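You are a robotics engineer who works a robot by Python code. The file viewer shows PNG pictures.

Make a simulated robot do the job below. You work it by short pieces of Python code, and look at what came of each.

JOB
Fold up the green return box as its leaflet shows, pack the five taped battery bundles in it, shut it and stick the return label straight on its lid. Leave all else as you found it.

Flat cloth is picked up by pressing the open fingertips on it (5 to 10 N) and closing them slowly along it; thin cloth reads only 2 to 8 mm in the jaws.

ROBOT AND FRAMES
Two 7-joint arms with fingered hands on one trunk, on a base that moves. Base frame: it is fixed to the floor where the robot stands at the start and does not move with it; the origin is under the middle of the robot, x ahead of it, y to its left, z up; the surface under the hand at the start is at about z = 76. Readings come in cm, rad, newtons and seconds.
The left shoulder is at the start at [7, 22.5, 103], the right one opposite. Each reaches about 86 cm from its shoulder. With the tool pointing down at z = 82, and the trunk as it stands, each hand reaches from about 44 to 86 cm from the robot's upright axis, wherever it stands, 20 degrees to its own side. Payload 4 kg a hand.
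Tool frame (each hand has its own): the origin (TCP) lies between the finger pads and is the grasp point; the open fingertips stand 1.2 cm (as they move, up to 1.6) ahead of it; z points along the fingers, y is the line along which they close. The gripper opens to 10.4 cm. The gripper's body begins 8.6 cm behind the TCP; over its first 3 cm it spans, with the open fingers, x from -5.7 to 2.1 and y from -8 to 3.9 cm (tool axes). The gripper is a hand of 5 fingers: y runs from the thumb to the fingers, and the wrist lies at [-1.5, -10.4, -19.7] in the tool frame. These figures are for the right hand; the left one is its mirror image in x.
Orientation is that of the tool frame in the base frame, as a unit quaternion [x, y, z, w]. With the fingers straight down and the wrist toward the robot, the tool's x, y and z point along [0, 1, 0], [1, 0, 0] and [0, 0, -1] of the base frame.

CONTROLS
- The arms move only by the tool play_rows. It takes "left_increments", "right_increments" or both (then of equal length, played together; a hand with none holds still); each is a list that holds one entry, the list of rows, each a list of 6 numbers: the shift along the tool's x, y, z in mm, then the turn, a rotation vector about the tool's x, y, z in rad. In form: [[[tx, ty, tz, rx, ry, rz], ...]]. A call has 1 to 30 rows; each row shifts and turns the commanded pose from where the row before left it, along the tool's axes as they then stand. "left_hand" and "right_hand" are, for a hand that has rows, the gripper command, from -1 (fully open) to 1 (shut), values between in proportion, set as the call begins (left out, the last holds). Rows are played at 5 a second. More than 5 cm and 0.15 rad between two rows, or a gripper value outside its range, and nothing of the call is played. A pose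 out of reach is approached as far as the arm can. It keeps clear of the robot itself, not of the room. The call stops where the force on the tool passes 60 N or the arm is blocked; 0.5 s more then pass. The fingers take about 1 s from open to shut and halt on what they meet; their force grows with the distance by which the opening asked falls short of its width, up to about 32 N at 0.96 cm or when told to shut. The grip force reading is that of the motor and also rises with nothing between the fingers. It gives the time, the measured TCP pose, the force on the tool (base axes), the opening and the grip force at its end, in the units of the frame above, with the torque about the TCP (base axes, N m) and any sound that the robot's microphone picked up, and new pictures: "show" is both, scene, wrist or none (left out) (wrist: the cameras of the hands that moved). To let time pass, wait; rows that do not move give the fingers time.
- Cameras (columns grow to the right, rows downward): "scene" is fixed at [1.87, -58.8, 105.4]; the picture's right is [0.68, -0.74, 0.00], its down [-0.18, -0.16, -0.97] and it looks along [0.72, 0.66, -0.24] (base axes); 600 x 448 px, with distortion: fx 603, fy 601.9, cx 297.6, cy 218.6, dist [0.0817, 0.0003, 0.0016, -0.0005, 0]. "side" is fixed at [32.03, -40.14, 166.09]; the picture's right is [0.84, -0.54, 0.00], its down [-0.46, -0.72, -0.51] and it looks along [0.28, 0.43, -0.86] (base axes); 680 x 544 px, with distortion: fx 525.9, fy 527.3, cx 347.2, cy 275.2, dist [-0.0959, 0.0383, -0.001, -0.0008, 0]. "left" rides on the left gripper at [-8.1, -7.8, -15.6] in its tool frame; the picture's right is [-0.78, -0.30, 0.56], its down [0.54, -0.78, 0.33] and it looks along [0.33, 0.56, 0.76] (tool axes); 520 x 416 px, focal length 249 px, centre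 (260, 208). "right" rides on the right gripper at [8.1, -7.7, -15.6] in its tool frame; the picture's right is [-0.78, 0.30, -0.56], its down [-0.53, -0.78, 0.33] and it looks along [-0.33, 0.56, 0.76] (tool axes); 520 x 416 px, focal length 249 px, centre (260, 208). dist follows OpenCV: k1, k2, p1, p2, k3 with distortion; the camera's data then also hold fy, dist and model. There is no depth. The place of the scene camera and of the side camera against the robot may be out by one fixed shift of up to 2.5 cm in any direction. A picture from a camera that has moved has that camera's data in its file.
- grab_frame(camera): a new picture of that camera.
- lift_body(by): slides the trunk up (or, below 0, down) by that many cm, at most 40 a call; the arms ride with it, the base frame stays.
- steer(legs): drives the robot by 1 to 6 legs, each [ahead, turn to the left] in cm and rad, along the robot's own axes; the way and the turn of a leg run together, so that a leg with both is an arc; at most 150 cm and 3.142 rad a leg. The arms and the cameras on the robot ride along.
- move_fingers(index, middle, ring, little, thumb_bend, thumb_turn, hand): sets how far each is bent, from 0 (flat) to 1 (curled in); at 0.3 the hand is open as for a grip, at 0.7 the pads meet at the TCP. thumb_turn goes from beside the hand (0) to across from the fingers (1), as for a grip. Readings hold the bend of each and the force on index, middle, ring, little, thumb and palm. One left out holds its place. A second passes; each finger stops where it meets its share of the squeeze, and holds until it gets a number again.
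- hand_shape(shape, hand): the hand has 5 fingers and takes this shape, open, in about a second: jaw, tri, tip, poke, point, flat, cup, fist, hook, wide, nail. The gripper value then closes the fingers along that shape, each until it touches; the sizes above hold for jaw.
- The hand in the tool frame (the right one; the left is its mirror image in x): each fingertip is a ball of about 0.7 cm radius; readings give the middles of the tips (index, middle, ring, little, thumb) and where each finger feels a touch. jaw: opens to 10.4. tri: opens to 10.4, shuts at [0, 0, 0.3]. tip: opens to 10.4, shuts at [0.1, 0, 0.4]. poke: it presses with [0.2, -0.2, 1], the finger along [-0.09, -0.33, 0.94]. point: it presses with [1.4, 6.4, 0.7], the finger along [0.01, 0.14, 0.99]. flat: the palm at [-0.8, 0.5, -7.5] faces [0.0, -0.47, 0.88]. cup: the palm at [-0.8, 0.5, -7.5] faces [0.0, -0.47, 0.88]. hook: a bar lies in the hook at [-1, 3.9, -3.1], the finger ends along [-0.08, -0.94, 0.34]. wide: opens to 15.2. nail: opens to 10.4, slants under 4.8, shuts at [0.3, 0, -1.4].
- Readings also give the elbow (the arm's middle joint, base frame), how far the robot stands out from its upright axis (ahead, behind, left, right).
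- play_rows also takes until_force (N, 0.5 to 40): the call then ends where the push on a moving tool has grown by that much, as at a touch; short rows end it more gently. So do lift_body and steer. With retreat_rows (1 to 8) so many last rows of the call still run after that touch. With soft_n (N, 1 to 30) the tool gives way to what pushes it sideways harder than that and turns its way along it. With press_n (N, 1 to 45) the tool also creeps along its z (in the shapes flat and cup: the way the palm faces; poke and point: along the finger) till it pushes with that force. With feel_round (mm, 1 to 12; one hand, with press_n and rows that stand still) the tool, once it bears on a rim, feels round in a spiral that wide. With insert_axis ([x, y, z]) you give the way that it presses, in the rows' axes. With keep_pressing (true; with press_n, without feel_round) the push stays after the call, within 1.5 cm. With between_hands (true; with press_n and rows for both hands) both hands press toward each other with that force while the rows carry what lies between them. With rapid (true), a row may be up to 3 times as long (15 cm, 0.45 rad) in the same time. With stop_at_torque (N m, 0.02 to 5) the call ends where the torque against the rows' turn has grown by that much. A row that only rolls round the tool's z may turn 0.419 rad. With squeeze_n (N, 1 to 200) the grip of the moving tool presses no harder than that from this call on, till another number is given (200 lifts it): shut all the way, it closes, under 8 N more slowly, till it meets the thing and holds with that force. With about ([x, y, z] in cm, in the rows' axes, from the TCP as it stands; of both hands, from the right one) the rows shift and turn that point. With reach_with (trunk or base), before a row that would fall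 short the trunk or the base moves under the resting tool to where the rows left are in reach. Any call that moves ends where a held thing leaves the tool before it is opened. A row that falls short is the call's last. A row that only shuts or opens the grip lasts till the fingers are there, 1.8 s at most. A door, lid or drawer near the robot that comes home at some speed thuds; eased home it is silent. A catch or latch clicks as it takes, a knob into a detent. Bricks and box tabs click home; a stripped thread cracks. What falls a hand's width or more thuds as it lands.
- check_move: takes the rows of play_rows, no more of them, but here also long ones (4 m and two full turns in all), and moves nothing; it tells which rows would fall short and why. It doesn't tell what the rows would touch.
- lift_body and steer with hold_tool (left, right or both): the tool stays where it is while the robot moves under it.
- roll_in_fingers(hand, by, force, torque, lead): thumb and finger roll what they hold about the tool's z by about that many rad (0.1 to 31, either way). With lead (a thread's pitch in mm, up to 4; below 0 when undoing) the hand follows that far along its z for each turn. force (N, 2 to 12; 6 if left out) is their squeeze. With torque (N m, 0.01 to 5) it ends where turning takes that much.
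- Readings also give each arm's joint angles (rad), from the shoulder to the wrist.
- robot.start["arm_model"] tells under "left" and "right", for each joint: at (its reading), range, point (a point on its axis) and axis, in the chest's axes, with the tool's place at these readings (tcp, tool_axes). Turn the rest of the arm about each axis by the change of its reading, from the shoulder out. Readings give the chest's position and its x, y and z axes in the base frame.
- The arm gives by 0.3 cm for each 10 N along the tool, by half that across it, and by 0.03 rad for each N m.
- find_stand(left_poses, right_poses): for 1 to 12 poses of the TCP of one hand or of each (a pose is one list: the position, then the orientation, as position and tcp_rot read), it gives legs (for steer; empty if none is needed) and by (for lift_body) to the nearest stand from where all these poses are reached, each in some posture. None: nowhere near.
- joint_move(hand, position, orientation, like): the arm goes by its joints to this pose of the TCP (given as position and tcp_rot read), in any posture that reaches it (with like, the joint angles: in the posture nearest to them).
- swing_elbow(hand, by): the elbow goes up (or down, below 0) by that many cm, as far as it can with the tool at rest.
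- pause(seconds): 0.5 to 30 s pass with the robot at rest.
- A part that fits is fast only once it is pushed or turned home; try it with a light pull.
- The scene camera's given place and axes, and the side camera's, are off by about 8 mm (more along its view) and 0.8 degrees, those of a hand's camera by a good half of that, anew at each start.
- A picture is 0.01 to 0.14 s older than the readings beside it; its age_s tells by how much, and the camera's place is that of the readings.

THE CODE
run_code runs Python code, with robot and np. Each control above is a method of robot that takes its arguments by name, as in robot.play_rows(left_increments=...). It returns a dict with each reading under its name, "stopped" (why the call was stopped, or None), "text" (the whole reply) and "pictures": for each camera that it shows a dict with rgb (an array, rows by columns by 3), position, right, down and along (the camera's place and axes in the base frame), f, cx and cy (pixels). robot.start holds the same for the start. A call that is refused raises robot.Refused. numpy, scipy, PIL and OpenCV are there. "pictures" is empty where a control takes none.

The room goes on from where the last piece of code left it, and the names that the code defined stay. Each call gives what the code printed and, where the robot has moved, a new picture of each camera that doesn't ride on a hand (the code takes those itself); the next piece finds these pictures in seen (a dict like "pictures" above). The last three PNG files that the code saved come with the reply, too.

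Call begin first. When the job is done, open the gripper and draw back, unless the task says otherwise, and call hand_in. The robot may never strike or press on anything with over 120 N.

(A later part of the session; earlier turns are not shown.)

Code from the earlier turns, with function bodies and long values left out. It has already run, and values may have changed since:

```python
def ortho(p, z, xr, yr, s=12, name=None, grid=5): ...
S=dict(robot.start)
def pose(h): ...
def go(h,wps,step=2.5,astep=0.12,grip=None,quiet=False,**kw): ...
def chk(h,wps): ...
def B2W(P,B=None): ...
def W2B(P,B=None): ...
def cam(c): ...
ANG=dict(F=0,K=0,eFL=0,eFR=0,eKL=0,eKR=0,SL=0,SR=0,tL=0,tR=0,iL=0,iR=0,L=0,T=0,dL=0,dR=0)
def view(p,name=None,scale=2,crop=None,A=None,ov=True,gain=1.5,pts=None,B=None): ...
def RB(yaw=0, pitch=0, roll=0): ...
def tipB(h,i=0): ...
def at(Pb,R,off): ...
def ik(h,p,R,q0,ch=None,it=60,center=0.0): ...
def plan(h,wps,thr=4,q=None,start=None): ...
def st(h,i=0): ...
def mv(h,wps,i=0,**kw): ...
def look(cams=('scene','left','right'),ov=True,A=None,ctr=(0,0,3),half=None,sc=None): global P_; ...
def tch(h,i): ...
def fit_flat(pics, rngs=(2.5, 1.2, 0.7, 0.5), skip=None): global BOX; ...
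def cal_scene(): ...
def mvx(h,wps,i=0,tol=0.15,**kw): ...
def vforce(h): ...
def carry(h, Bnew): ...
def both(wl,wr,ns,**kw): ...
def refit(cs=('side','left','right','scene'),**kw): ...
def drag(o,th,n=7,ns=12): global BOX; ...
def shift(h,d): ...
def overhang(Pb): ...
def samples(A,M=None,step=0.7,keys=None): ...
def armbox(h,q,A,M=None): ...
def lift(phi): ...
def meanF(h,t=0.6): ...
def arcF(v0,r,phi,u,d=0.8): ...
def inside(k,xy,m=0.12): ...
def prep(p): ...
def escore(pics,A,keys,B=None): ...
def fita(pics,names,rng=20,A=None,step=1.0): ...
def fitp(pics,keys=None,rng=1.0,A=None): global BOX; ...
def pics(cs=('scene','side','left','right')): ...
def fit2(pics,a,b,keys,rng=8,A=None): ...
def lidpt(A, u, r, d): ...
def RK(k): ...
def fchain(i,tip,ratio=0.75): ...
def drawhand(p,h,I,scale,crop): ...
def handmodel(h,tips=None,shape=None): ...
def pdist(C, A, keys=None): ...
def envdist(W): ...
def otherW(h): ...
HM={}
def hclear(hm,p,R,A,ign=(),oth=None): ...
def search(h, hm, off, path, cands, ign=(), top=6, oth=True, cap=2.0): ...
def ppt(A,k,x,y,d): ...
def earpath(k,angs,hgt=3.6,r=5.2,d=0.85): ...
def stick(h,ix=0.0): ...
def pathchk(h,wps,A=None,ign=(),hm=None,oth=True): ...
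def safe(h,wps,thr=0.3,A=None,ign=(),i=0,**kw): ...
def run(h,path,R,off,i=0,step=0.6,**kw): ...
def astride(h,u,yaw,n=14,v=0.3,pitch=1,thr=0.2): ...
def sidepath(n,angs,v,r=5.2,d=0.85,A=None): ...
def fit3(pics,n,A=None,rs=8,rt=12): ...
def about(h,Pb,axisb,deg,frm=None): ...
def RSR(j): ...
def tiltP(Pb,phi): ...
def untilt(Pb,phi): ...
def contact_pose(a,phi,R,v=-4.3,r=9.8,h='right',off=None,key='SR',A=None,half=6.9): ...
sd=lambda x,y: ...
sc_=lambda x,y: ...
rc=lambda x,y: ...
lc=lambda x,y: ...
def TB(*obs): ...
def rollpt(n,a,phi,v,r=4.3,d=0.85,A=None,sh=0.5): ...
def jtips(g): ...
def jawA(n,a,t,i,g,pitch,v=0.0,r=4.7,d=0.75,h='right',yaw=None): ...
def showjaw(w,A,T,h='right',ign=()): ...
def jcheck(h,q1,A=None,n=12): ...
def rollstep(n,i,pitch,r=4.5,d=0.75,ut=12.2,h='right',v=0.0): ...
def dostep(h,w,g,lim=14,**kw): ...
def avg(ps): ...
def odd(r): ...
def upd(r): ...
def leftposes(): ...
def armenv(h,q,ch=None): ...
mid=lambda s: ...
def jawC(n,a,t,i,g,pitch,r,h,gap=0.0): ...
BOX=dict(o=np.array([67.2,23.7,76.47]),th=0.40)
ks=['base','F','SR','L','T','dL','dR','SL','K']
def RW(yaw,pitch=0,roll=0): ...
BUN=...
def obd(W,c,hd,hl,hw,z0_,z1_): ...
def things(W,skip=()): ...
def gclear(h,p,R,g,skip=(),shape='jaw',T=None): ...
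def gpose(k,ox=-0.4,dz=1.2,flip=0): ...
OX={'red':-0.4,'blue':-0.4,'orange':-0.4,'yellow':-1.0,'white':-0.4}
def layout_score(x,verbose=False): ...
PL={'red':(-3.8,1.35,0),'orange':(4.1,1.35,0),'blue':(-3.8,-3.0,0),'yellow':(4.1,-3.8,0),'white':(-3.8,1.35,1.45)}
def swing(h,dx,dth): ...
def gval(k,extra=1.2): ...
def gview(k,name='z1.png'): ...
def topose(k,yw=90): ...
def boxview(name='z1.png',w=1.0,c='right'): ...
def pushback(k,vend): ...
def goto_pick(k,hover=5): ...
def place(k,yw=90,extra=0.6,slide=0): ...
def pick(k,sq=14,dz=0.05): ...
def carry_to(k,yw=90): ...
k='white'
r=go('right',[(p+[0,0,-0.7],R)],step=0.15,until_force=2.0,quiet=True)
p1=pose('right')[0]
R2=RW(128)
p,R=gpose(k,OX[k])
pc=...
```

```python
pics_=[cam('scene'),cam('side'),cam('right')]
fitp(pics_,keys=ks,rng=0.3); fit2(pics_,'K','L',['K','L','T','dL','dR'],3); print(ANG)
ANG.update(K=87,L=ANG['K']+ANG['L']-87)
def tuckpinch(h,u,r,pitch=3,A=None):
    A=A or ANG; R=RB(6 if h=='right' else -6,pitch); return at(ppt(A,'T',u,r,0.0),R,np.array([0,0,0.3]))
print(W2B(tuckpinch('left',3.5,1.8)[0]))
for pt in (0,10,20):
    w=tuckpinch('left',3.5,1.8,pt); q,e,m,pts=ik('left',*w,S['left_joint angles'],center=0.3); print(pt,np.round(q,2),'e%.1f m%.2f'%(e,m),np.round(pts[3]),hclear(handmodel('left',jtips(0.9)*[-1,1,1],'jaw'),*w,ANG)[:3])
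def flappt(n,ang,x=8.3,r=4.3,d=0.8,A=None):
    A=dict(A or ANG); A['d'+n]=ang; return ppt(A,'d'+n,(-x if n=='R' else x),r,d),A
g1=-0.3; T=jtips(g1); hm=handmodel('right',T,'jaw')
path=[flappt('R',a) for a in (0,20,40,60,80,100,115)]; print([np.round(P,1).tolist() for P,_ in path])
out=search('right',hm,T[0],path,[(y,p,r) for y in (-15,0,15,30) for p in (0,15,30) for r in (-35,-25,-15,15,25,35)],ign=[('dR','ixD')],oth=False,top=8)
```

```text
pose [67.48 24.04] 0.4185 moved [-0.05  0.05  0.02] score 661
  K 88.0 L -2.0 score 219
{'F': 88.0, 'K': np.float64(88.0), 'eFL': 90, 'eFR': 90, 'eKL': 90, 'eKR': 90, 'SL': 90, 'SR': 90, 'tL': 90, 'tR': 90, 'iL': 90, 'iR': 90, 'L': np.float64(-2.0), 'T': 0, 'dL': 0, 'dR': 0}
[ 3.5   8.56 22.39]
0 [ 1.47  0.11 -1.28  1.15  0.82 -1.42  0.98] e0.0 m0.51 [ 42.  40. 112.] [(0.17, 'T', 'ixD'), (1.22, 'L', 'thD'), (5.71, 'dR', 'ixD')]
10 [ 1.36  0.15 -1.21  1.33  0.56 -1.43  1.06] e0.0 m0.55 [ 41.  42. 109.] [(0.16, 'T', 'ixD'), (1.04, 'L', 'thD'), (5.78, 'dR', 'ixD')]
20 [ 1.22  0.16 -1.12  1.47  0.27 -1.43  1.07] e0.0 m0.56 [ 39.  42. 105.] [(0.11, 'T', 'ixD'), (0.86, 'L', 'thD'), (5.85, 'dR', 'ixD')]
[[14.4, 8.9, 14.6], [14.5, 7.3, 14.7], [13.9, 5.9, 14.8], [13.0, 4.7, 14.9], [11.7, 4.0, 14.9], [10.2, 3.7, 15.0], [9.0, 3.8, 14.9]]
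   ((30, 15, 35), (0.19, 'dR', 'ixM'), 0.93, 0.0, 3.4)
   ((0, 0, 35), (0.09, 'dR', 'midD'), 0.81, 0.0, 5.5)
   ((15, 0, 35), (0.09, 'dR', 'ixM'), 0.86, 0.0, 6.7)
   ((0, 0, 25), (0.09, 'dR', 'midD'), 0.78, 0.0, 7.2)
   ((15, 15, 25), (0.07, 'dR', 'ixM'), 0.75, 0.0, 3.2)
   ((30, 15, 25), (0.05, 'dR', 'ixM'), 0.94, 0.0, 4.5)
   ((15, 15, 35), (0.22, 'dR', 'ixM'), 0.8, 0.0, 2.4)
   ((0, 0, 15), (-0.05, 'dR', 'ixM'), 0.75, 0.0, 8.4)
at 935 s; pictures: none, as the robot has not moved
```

```python
RF=RB(10,0,28); upd(robot.play_rows(right_increments=[[[0]*6]*2],right_hand=g1,left_increments=[[[0]*6]*2],left_hand=0.3)); HM['right']=handmodel('right'); HM['left']=handmodel('left')
oR=np.array(S['right_fingertips'][0])
wr=[(B2W((16,-6,16)),RB(55)),at((22,3,22),RB(15,0,15),oR),at((19,10.3,24),RF,oR)]
print(chk('right',wr)[:100]); safe('right',wr,thr=1.0); print(S['right_joint angles'])
w=tuckpinch('left',3.5,1.8,5); up=(w[0]+[0,0,7],w[1])
wl=[(B2W((-8,-6,27)),RB(-25,10)),up]
print(chk('left',wl+[w])[:100]); safe('left',wl,thr=1.0,i=1); print(S['left_joint angles'])
look(('scene','side','left'))
```

```text
every row is in reach
right fingertips at the last pose, as now bent (base frame): [[84.8, 10.9, 100
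 path [(4.38, 'leaf', 'palm'), (6.12, 'dR', 'ringM'), (6.29, 'F', 'thD'), (6.3, 'T', 'palm')]
 plan right margin 0.63 err 0.00 {} q [ 1.15  0.58 -0.65  1.21  1.31 -1.31  0.25] elbow [ 55.05 -22.19 104.95]
  right tipB [18.98 10.34 23.8 ] F [0.5, 0.4, -0.4] ff [0.0, 0.1, 0.0, 0.0, 0.0, 0.1] elbow [55.11, -21.69, 104.94] {}
[1.148, 0.567, -0.646, 1.203, 1.309, -1.326, 0.241]
every row is in reach
left fingertips at the last pose, as now bent (base frame): [[79.2, 24.3, 98.8
 path [(1.9, 'T', 'midD'), (6.62, 'other', 'cam'), (7.64, 'L', 'midD'), (10.49, 'dL', 'ringD')]
 plan left margin 0.23 err 0.00 {} q [ 1.38  0.02 -0.9   1.2   0.5  -1.62  0.81] elbow [ 42.25  37.69 109.95]
  left tipB [ 2.94 11.04 29.22] F [-0.5, 0.6, -0.2] ff [0.0, 0.0, 0.1, 0.0, 0.1, 0.0] elbow [42.24, 38.02, 110.97] {}
[1.395, 0.026, -0.937, 1.196, 0.536, -1.609, 0.831]
at 945 s; pictures: scene, side, v_scene.png, v_side.png, v_left.png
```

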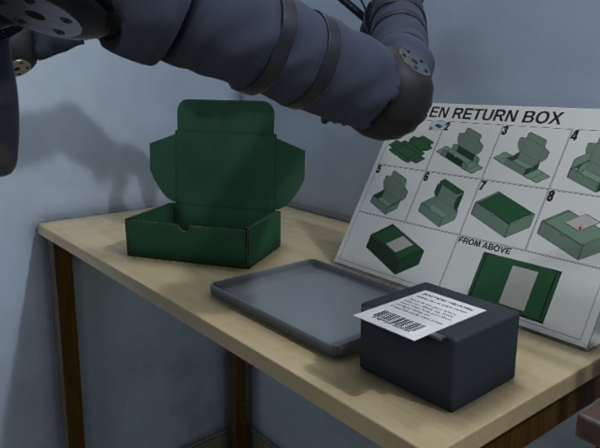

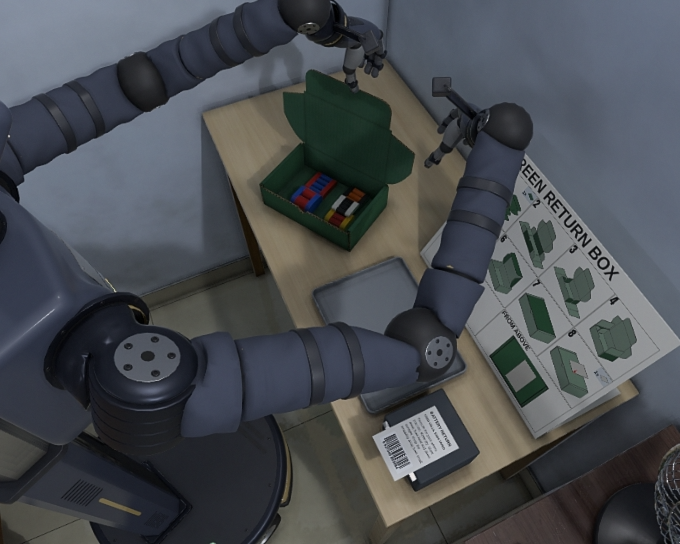

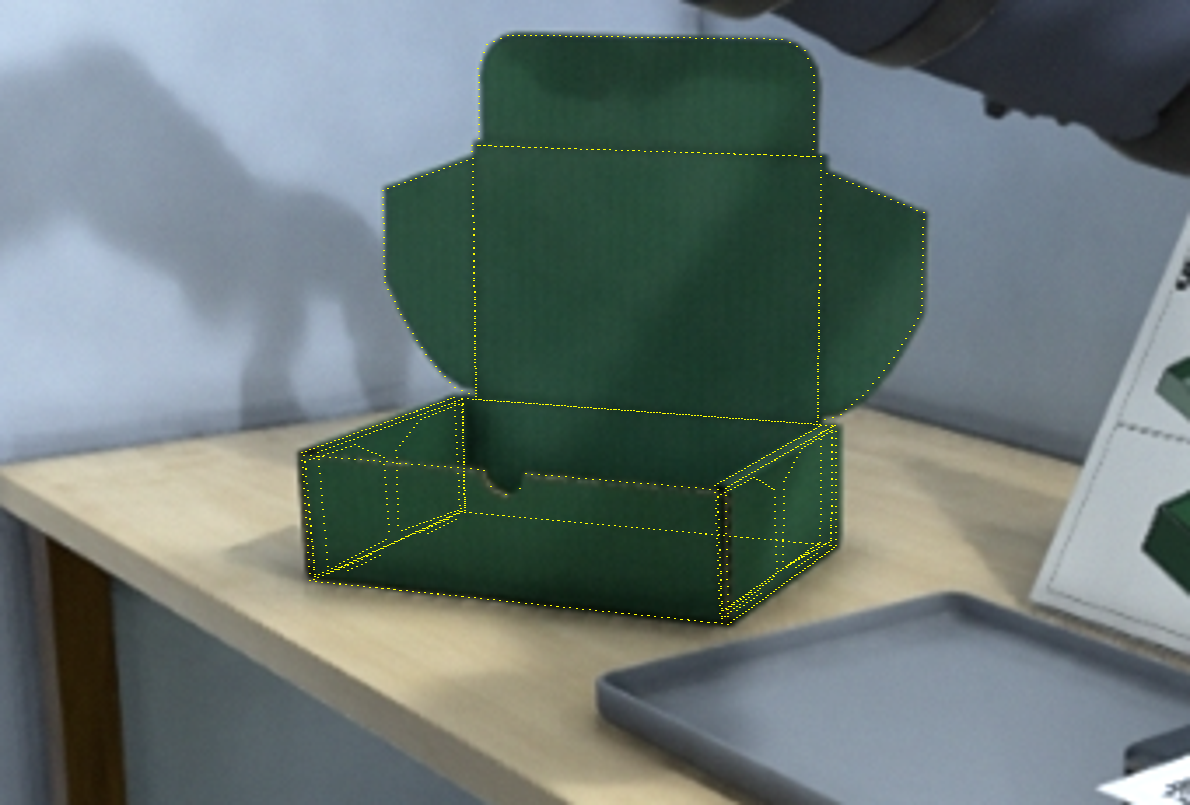

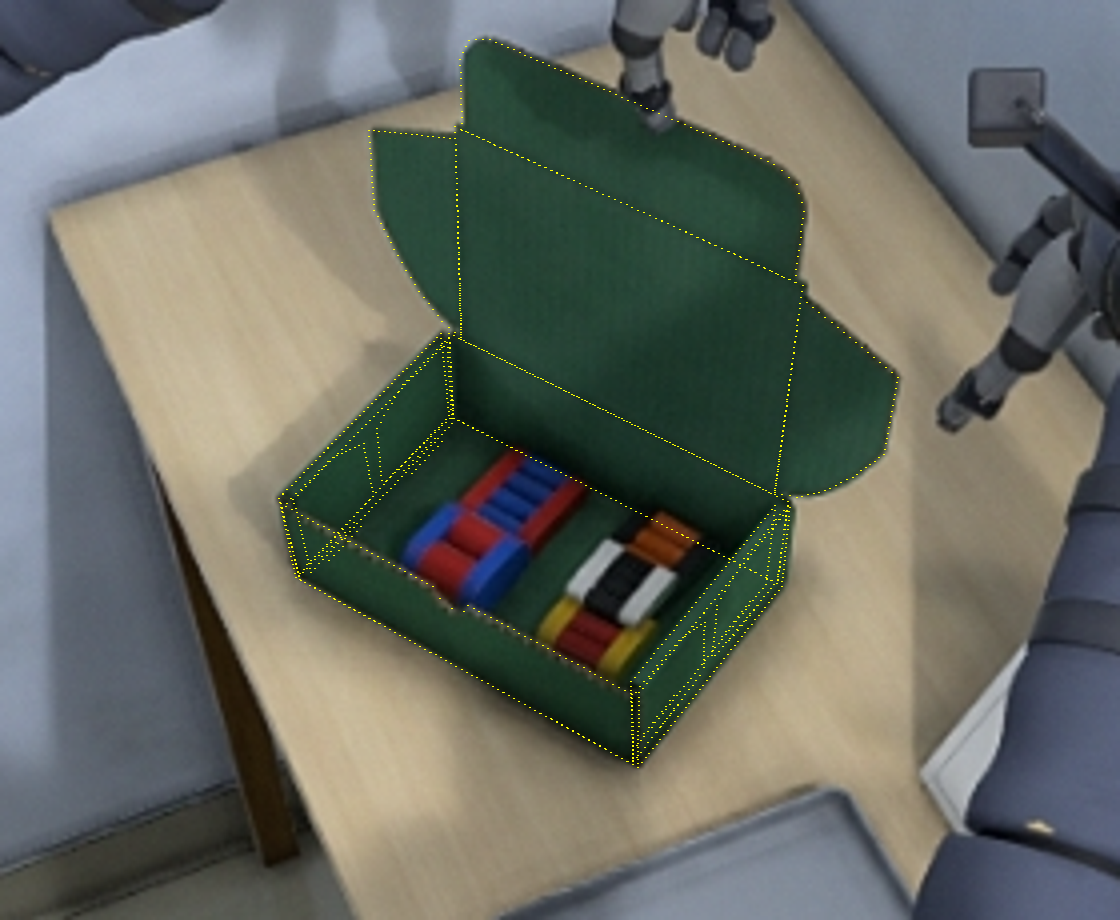

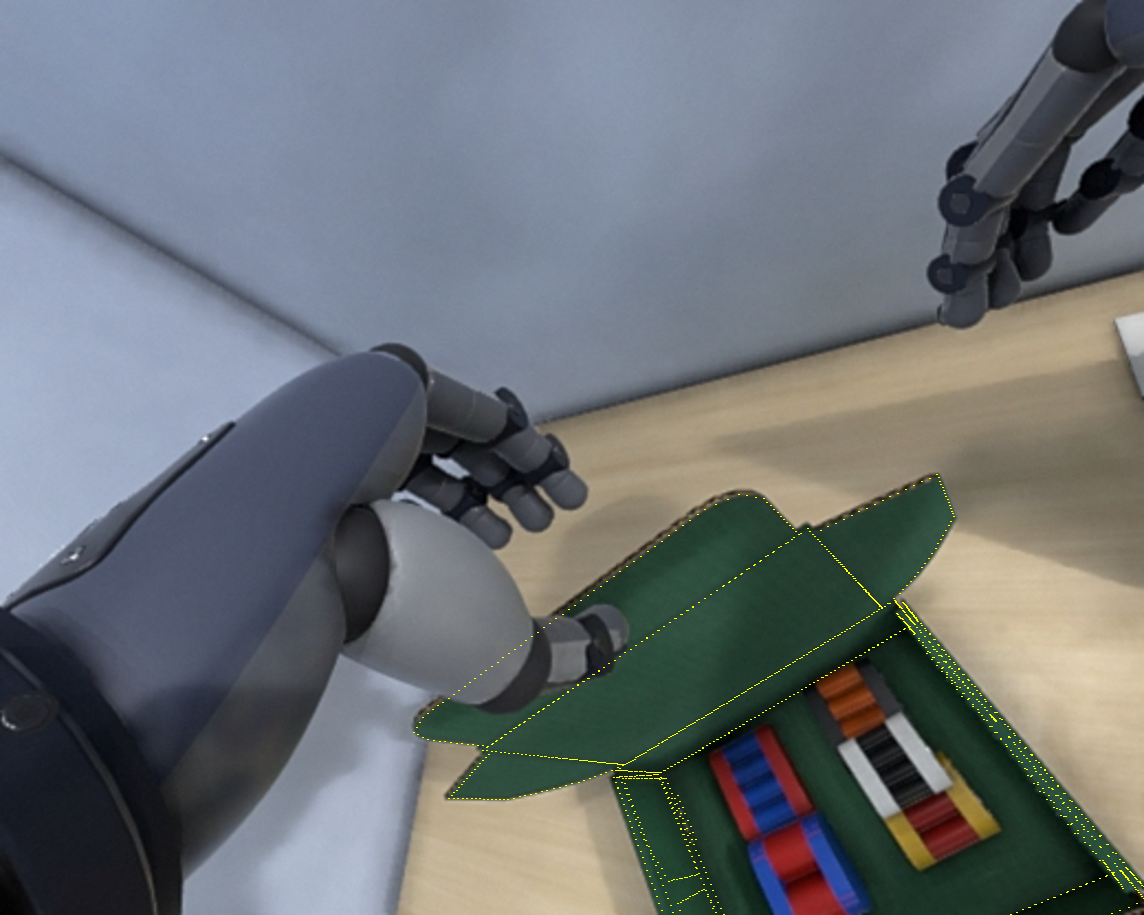

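```python
mv('left',[w],i=1,step=0.8,until_force=3)
upd(robot.play_rows(left_increments=[[[0]*6]*4],left_hand=1.0,squeeze_n=16)); st('left',1); print(S['left_grip_width']); HM['left']=handmodel('left')
path=[flappt('R',a) for a in (0,15,30,45,60,75,90,103,115)]
w0=at(flappt('R',0,d=1.7)[0],RF,oR); wr=[(w0[0]+[0,0,6.5],RF),w0]
plan('right',wr+[at(P,RF,oR) for P,_ in path],thr=6)
o=otherW('right')
for P,A in path[::2]: print(hclear(HM['right'],*at(P,RF,oR),A,[('dR','ixD')],o)[:4])
safe('right',wr,thr=0.4,step=1.0)
look(('scene','side','left'))
```

```text
left tipB [ 2.63 11.17 22.35] F [-0.3, 0.5, 1.2] ff [0.0, 0.0, 0.0, 0.0, 0.0, 0.0] elbow [41.13, 39.04, 106.5] {}
  left tipB [ 2.46  9.24 22.24] F [0.7, 0.2, -0.5] ff [8.0, 2.6, 2.9, 1.0, 14.6, 0.0] elbow [41.13, 39.04, 106.5] {}
0.01
 plan right margin 0.75 err 0.00 {'disp': (5.3, 'elbow'), 'leaf': (5.0, 'hand'), 'other': (1.3, 'cam')} q [ 0.87  0.58 -0.72  1.62  1.11 -1.17  0.55] elbow [ 51.3  -23.53  97.92]
[(0.31, 'dR', 'midD'), (3.43, 'other', 'cam'), (3.58, 'L', 'ixD'), (4.5, 'leaf', 'palm')]
[(0.83, 'dR', 'ixM'), (3.58, 'L', 'ixD'), (3.81, 'other', 'cam'), (5.32, 'leaf', 'palm')]
[(0.76, 'dR', 'ixM'), (3.37, 'L', 'ixM'), (3.83, 'other', 'cam'), (4.93, 'T', 'ixP')]
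[(0.46, 'dR', 'ixM'), (2.79, 'L', 'midM'), (3.47, 'other', 'cam'), (4.0, 'T', 'ixP')]
[(0.09, 'dR', 'ixM'), (1.71, 'L', 'midM'), (2.92, 'other', 'cam'), (3.16, 'T', 'ixP')]
 path [(0.68, 'dR', 'ixD'), (1.78, 'other', 'cam'), (3.71, 'L', 'ixD'), (4.11, 'T', 'ixD')]
 plan right margin 0.75 err 0.00 {} q [ 0.97  0.53 -0.69  1.28  1.22 -1.15  0.28] elbow [ 53.09 -21.37  99.86]
  right tipB [14.41  9.54 14.73] F [-0.5, 0.5, -0.6] ff [0.1, 0.0, 0.0, 0.0, 0.1, 0.0] elbow [53.04, -21.84, 99.99] {'other': (2.9, 'cam')}
at 954 s; pictures: scene, side, v_scene.png, v_side.png, v_left.png
```

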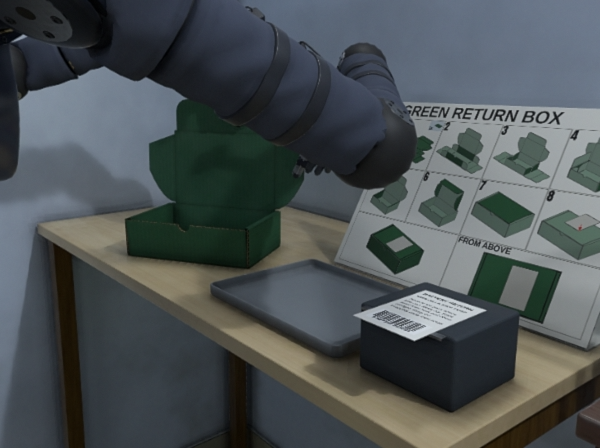

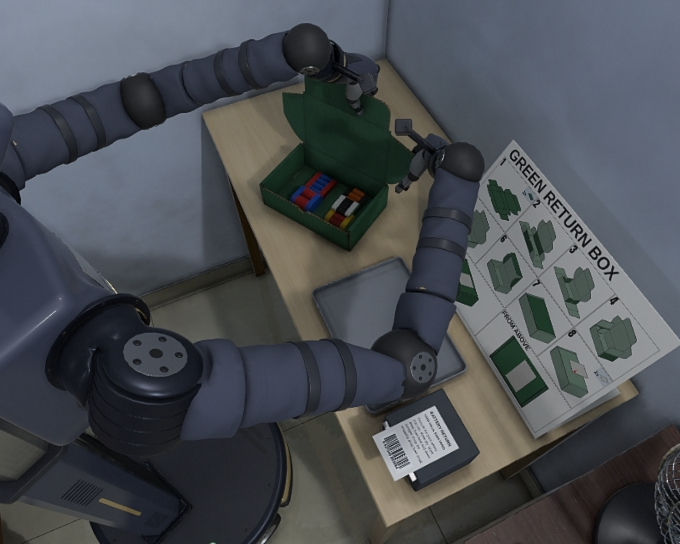

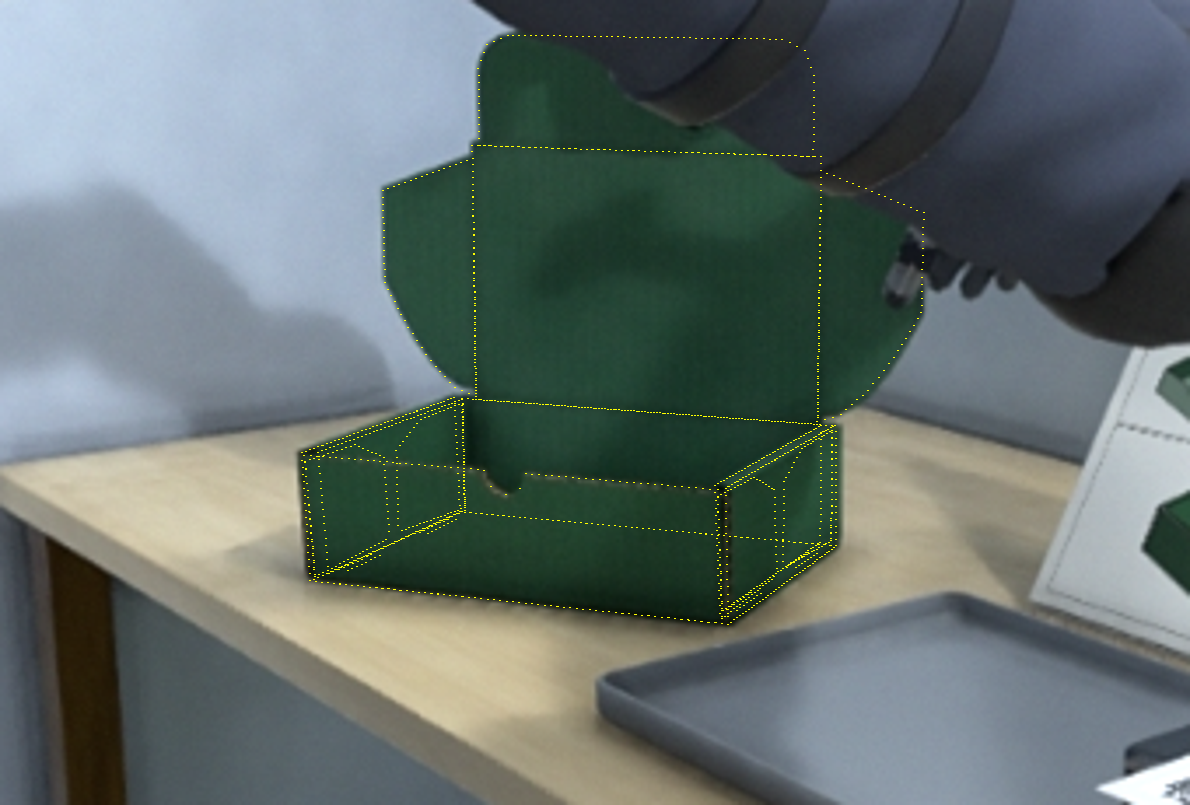

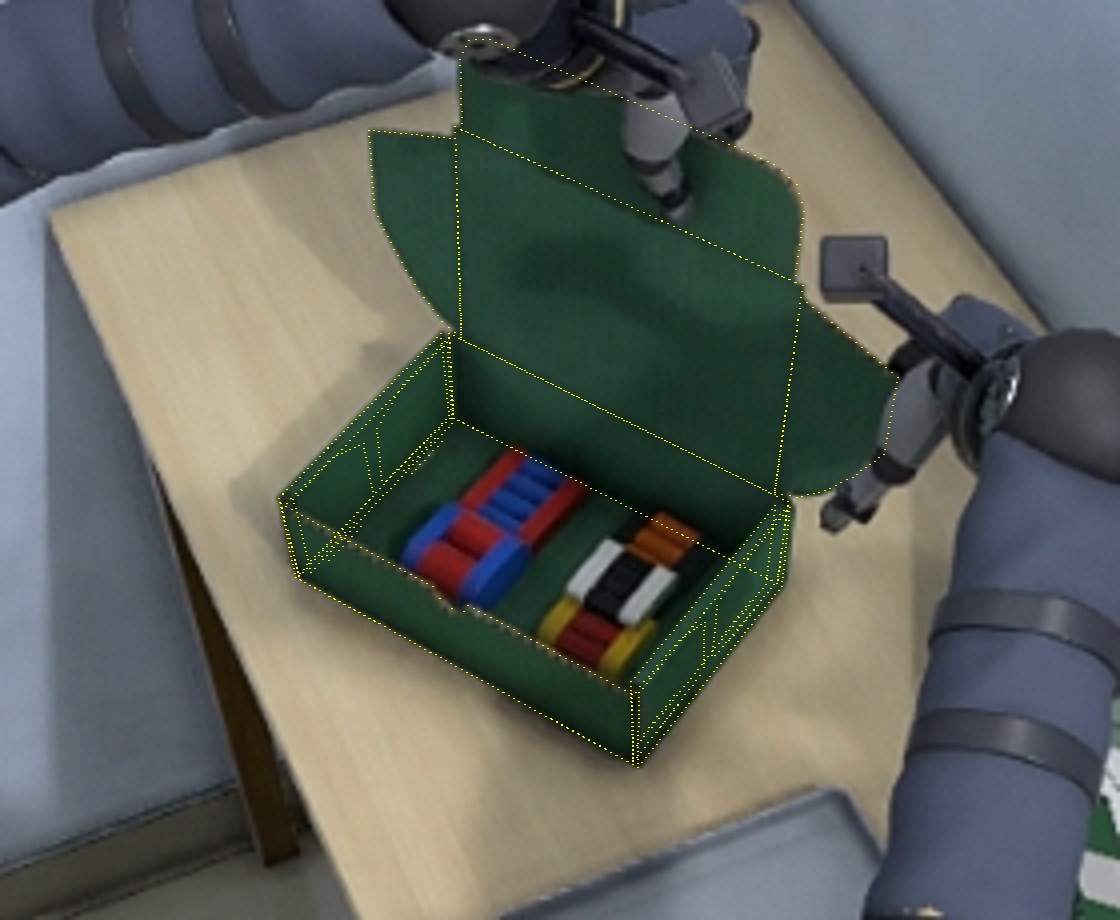

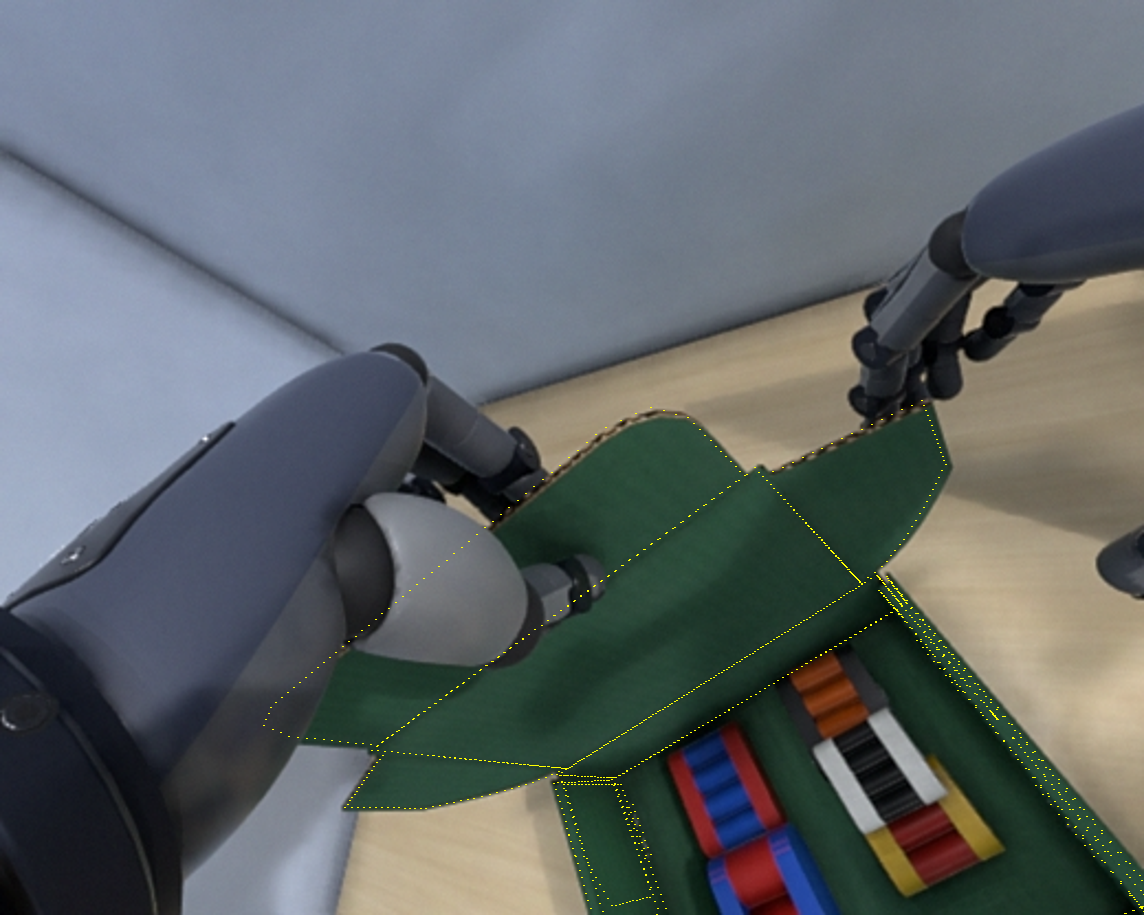

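```python
import inspect
r=mv('right',[at(P,RF,oR) for P,_ in path[:5]],step=0.5,until_force=8)
st('left')
A=dict(ANG,dR=60)
look(('scene','left','side'),A=A)
```

```text
  right tipB [13.3   4.97 14.76] F [3.7, -2.0, 0.3] ff [3.0, 0.1, 0.0, 0.0, 0.0, 0.0] elbow [51.01, -24.79, 98.57] {'other': (3.2, 'cam')}
  left tipB [ 4.03  9.05 22.13] F [-2.3, 0.8, 0.2] ff [6.0, 1.7, 3.3, 3.3, 16.1, 0.0] elbow [41.25, 38.97, 106.53] {'other': (3.2, 'cam')}
at 957 s; pictures: scene, side, v_scene.png, v_left.png, v_side.png
```

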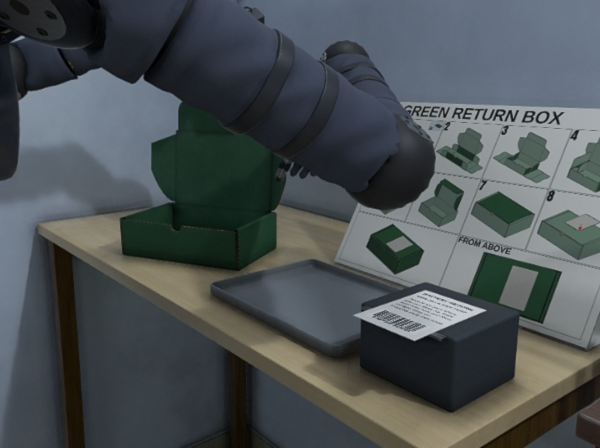

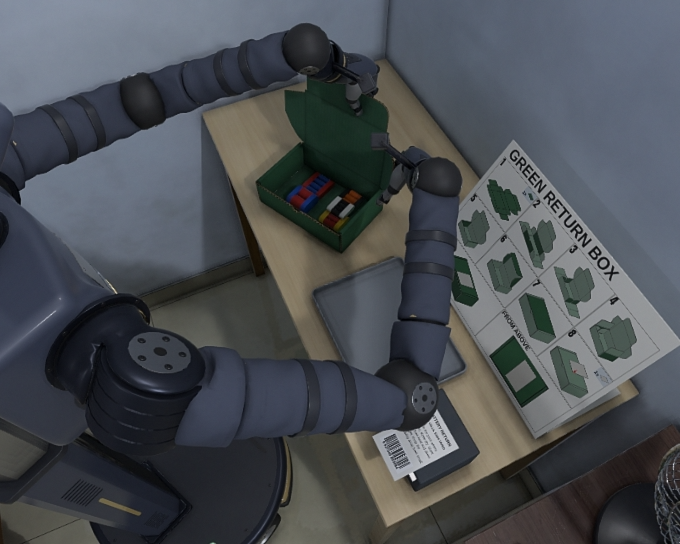

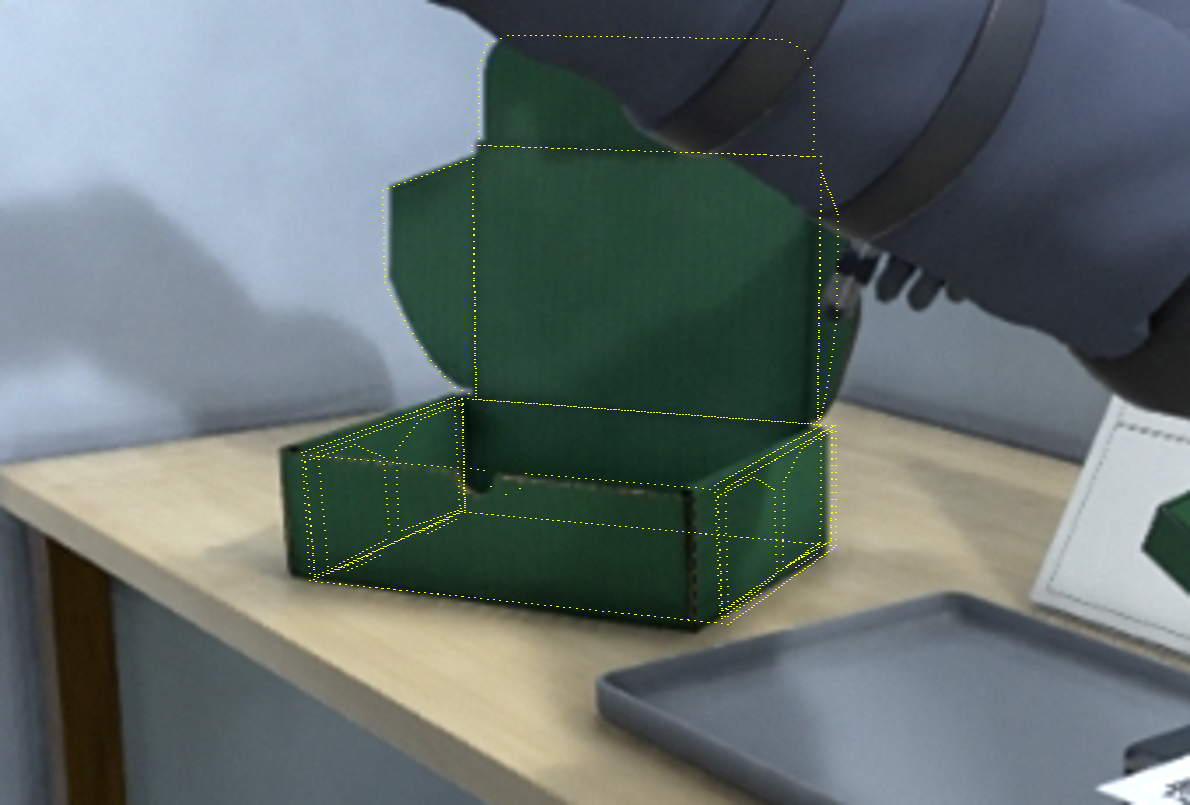

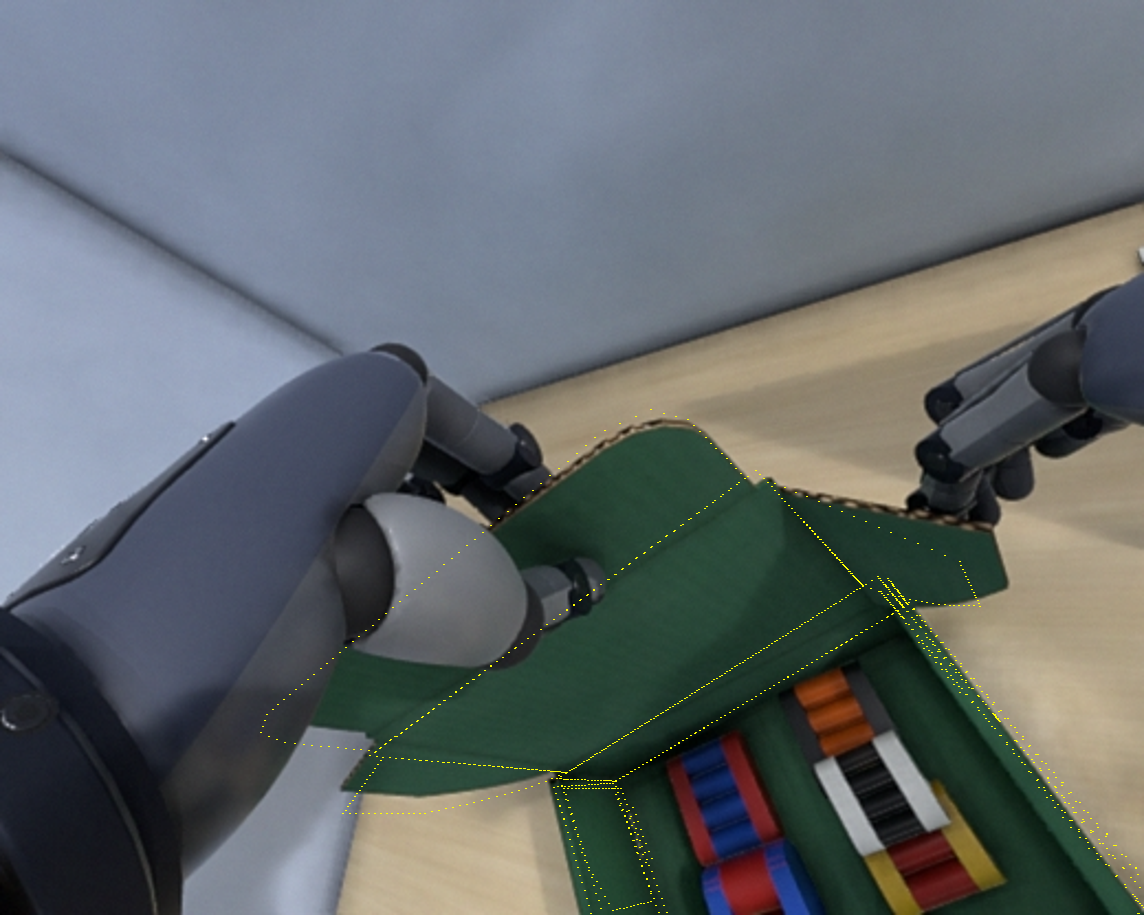

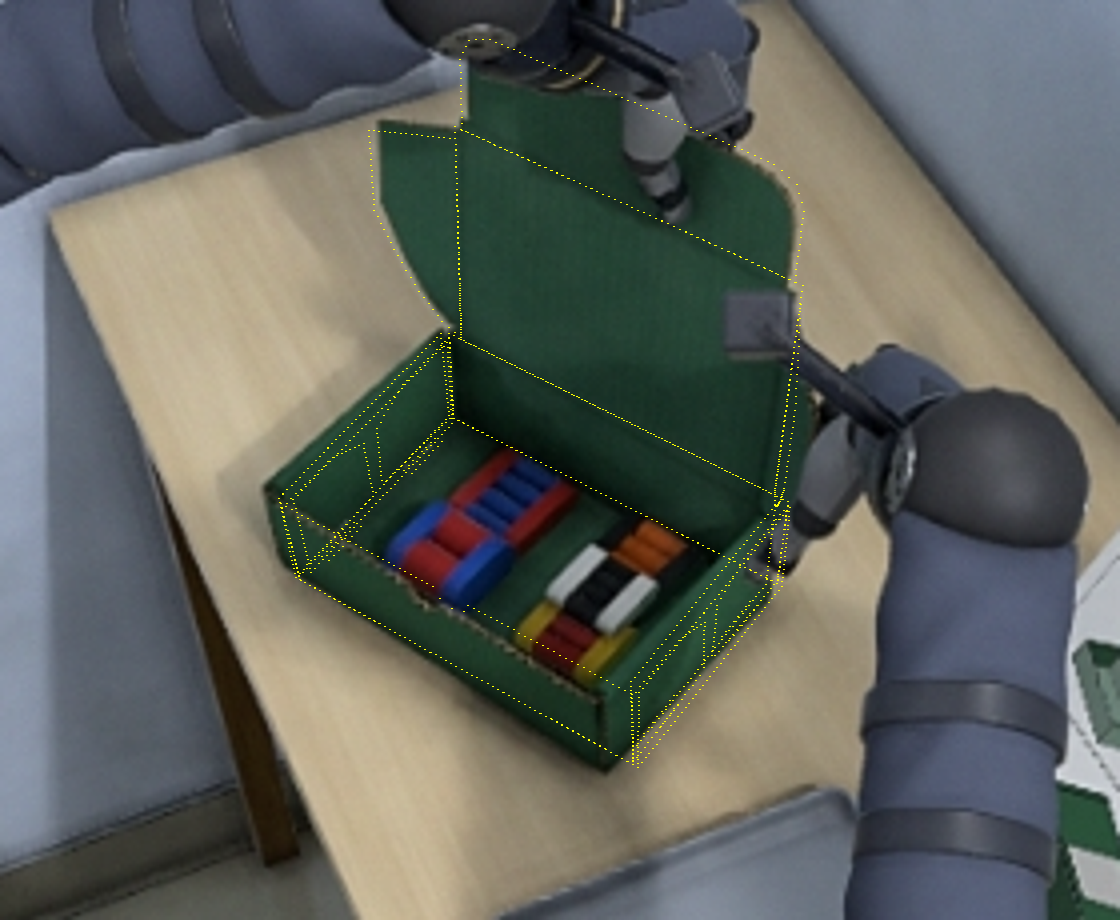

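```python
print(ks)
ANG['dR']=52
pics=[P_['scene'],P_['side'],P_['left']]
B0=dict(BOX)
fitp(pics,keys=ks)
print(BOX)
fita(pics,['dR'],15)
look(('scene','left','side'))
```

```text
['base', 'F', 'SR', 'L', 'T', 'dL', 'dR', 'SL', 'K']
  pose [66.91 24.28] 0.3448 moved [-0.58  0.24 -1.11] score 762
{'o': array([66.91, 24.28, 76.47]), 'th': np.float64(0.3447674421111028)}
  dR 39.0 score 52/42;
at 957 s; pictures: v_scene.png, v_left.png, v_side.png
```

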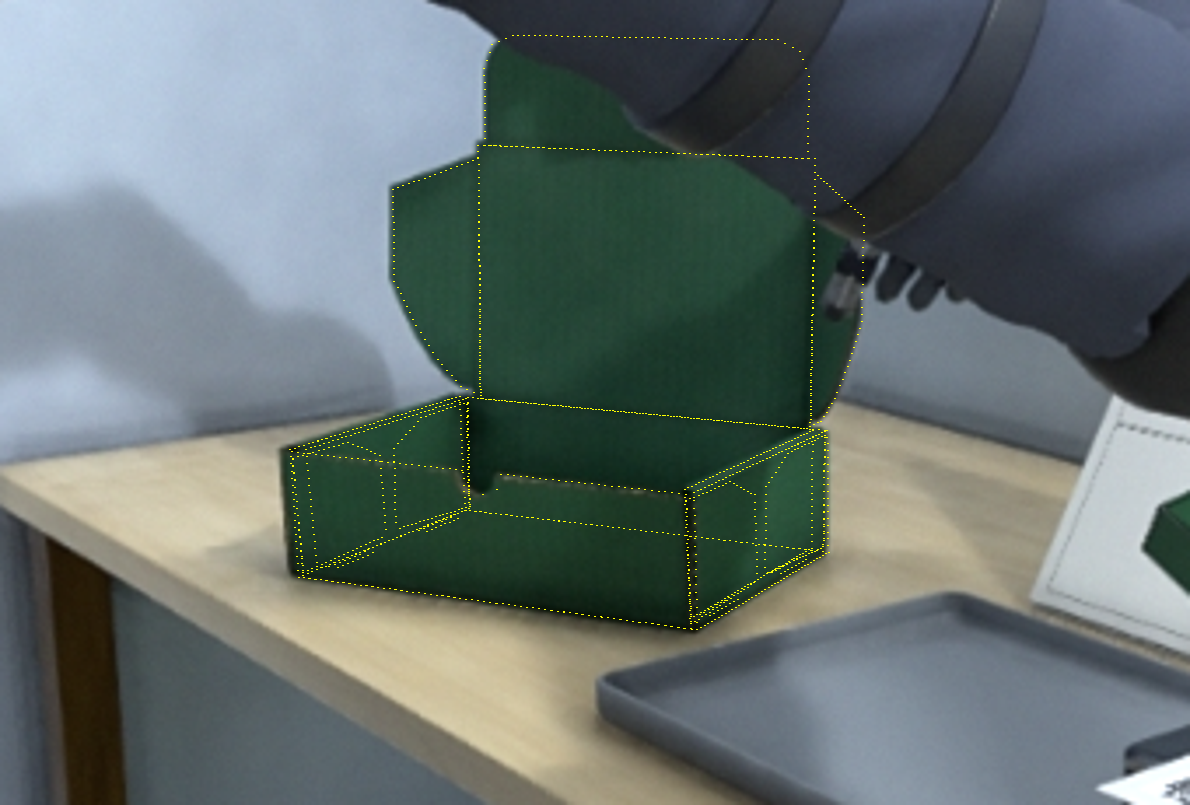

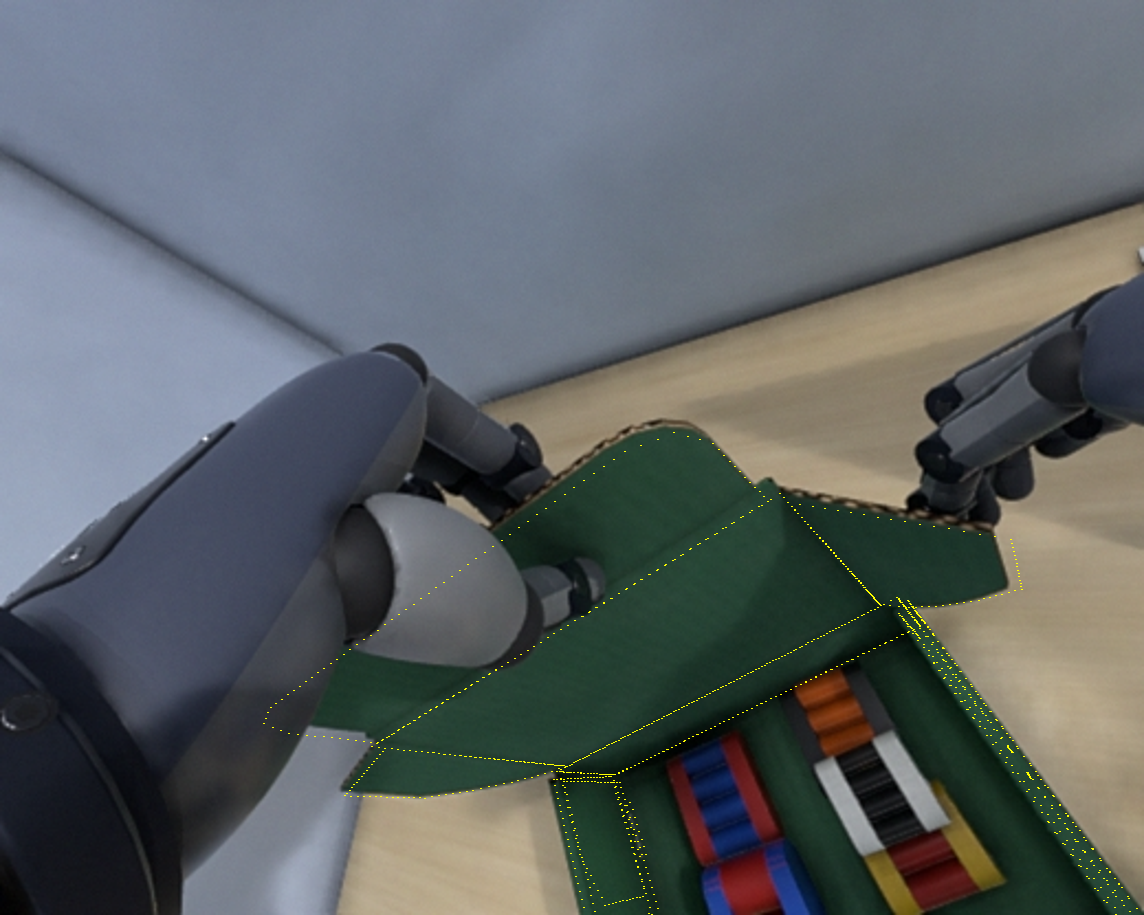

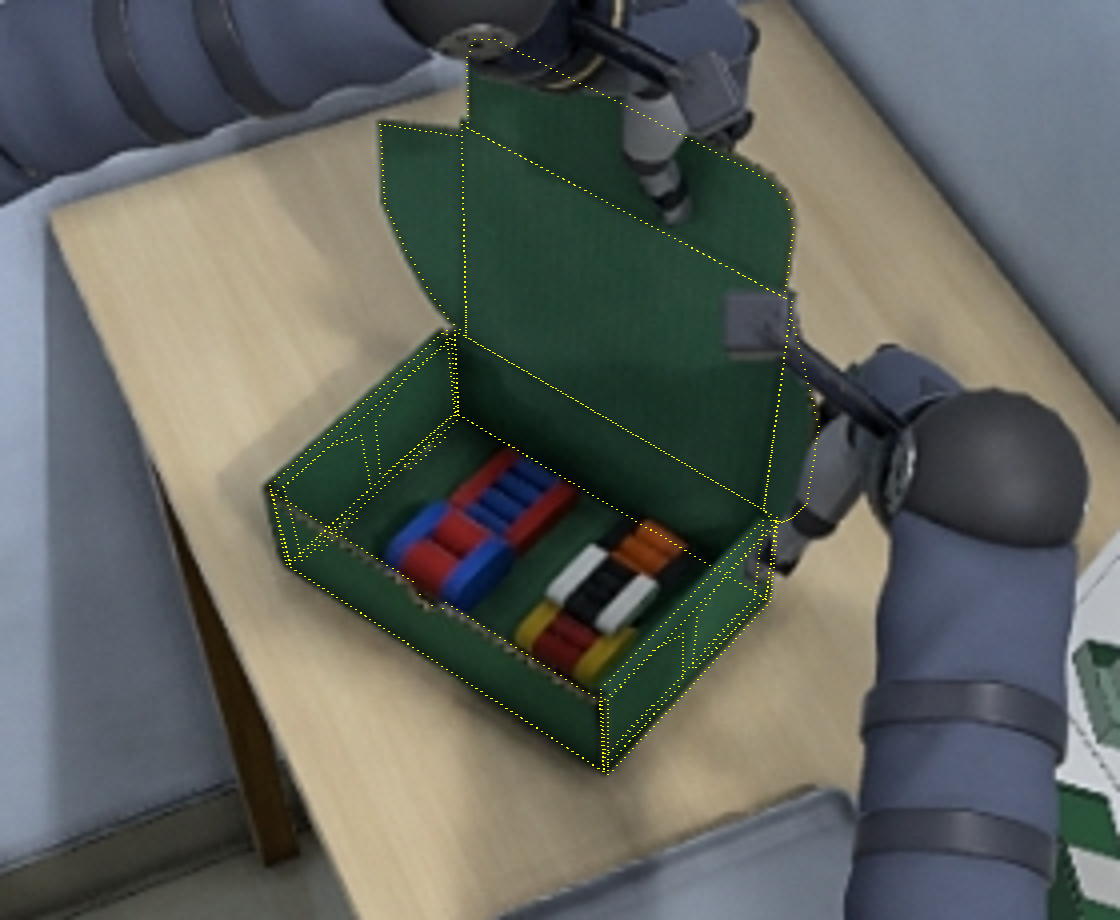

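```python
ANG['dR']=42
print(tipB('right',0))
path=[flappt('R',a,d=0.7) for a in (52,64,76,88,98)]
print([np.round(P,1) for P,_ in path])
RF=pose('right')[1]
o=otherW('right')
print([hclear(HM['right'] if isinstance(HM,dict) else HM,at(P,RF,oR)[0],RF,A,('dR',),o)[0] for P,A in path])
r=mv('right',[at(P,RF,oR) for P,_ in path],step=0.5,until_force=6)
st('left')
ANG['dR']=92
look(('scene','left','side'))
```

```text
[13.33  6.39 14.76]
[array([13.3,  5.1, 14.9]), array([12.7,  4.5, 14.9]), array([11.9,  4.1, 14.9]), array([11. ,  3.8, 14.9]), array([10.2,  3.7, 15. ])]
[(-0.09, 'dR', 'ixD'), (-0.09, 'dR', 'ixD'), (-0.09, 'dR', 'ixD'), (-0.09, 'dR', 'ixD'), (-0.09, 'dR', 'ixD')]
  right tipB [10.08  3.62 15.07] F [0.9, -1.2, -0.6] ff [1.6, 0.0, 0.0, 0.0, 0.1, 0.1] elbow [50.8, -24.86, 97.81] {'other': (3.3, 'cam')}
  left tipB [ 3.89  9.75 22.07] F [-2.1, 2.0, -0.2] ff [5.5, 0.7, 4.4, 3.2, 14.6, 0.1] elbow [41.25, 38.97, 106.53] {'other': (3.3, 'cam')}
at 960 s; pictures: scene, side, v_scene.png, v_left.png, v_side.png
```

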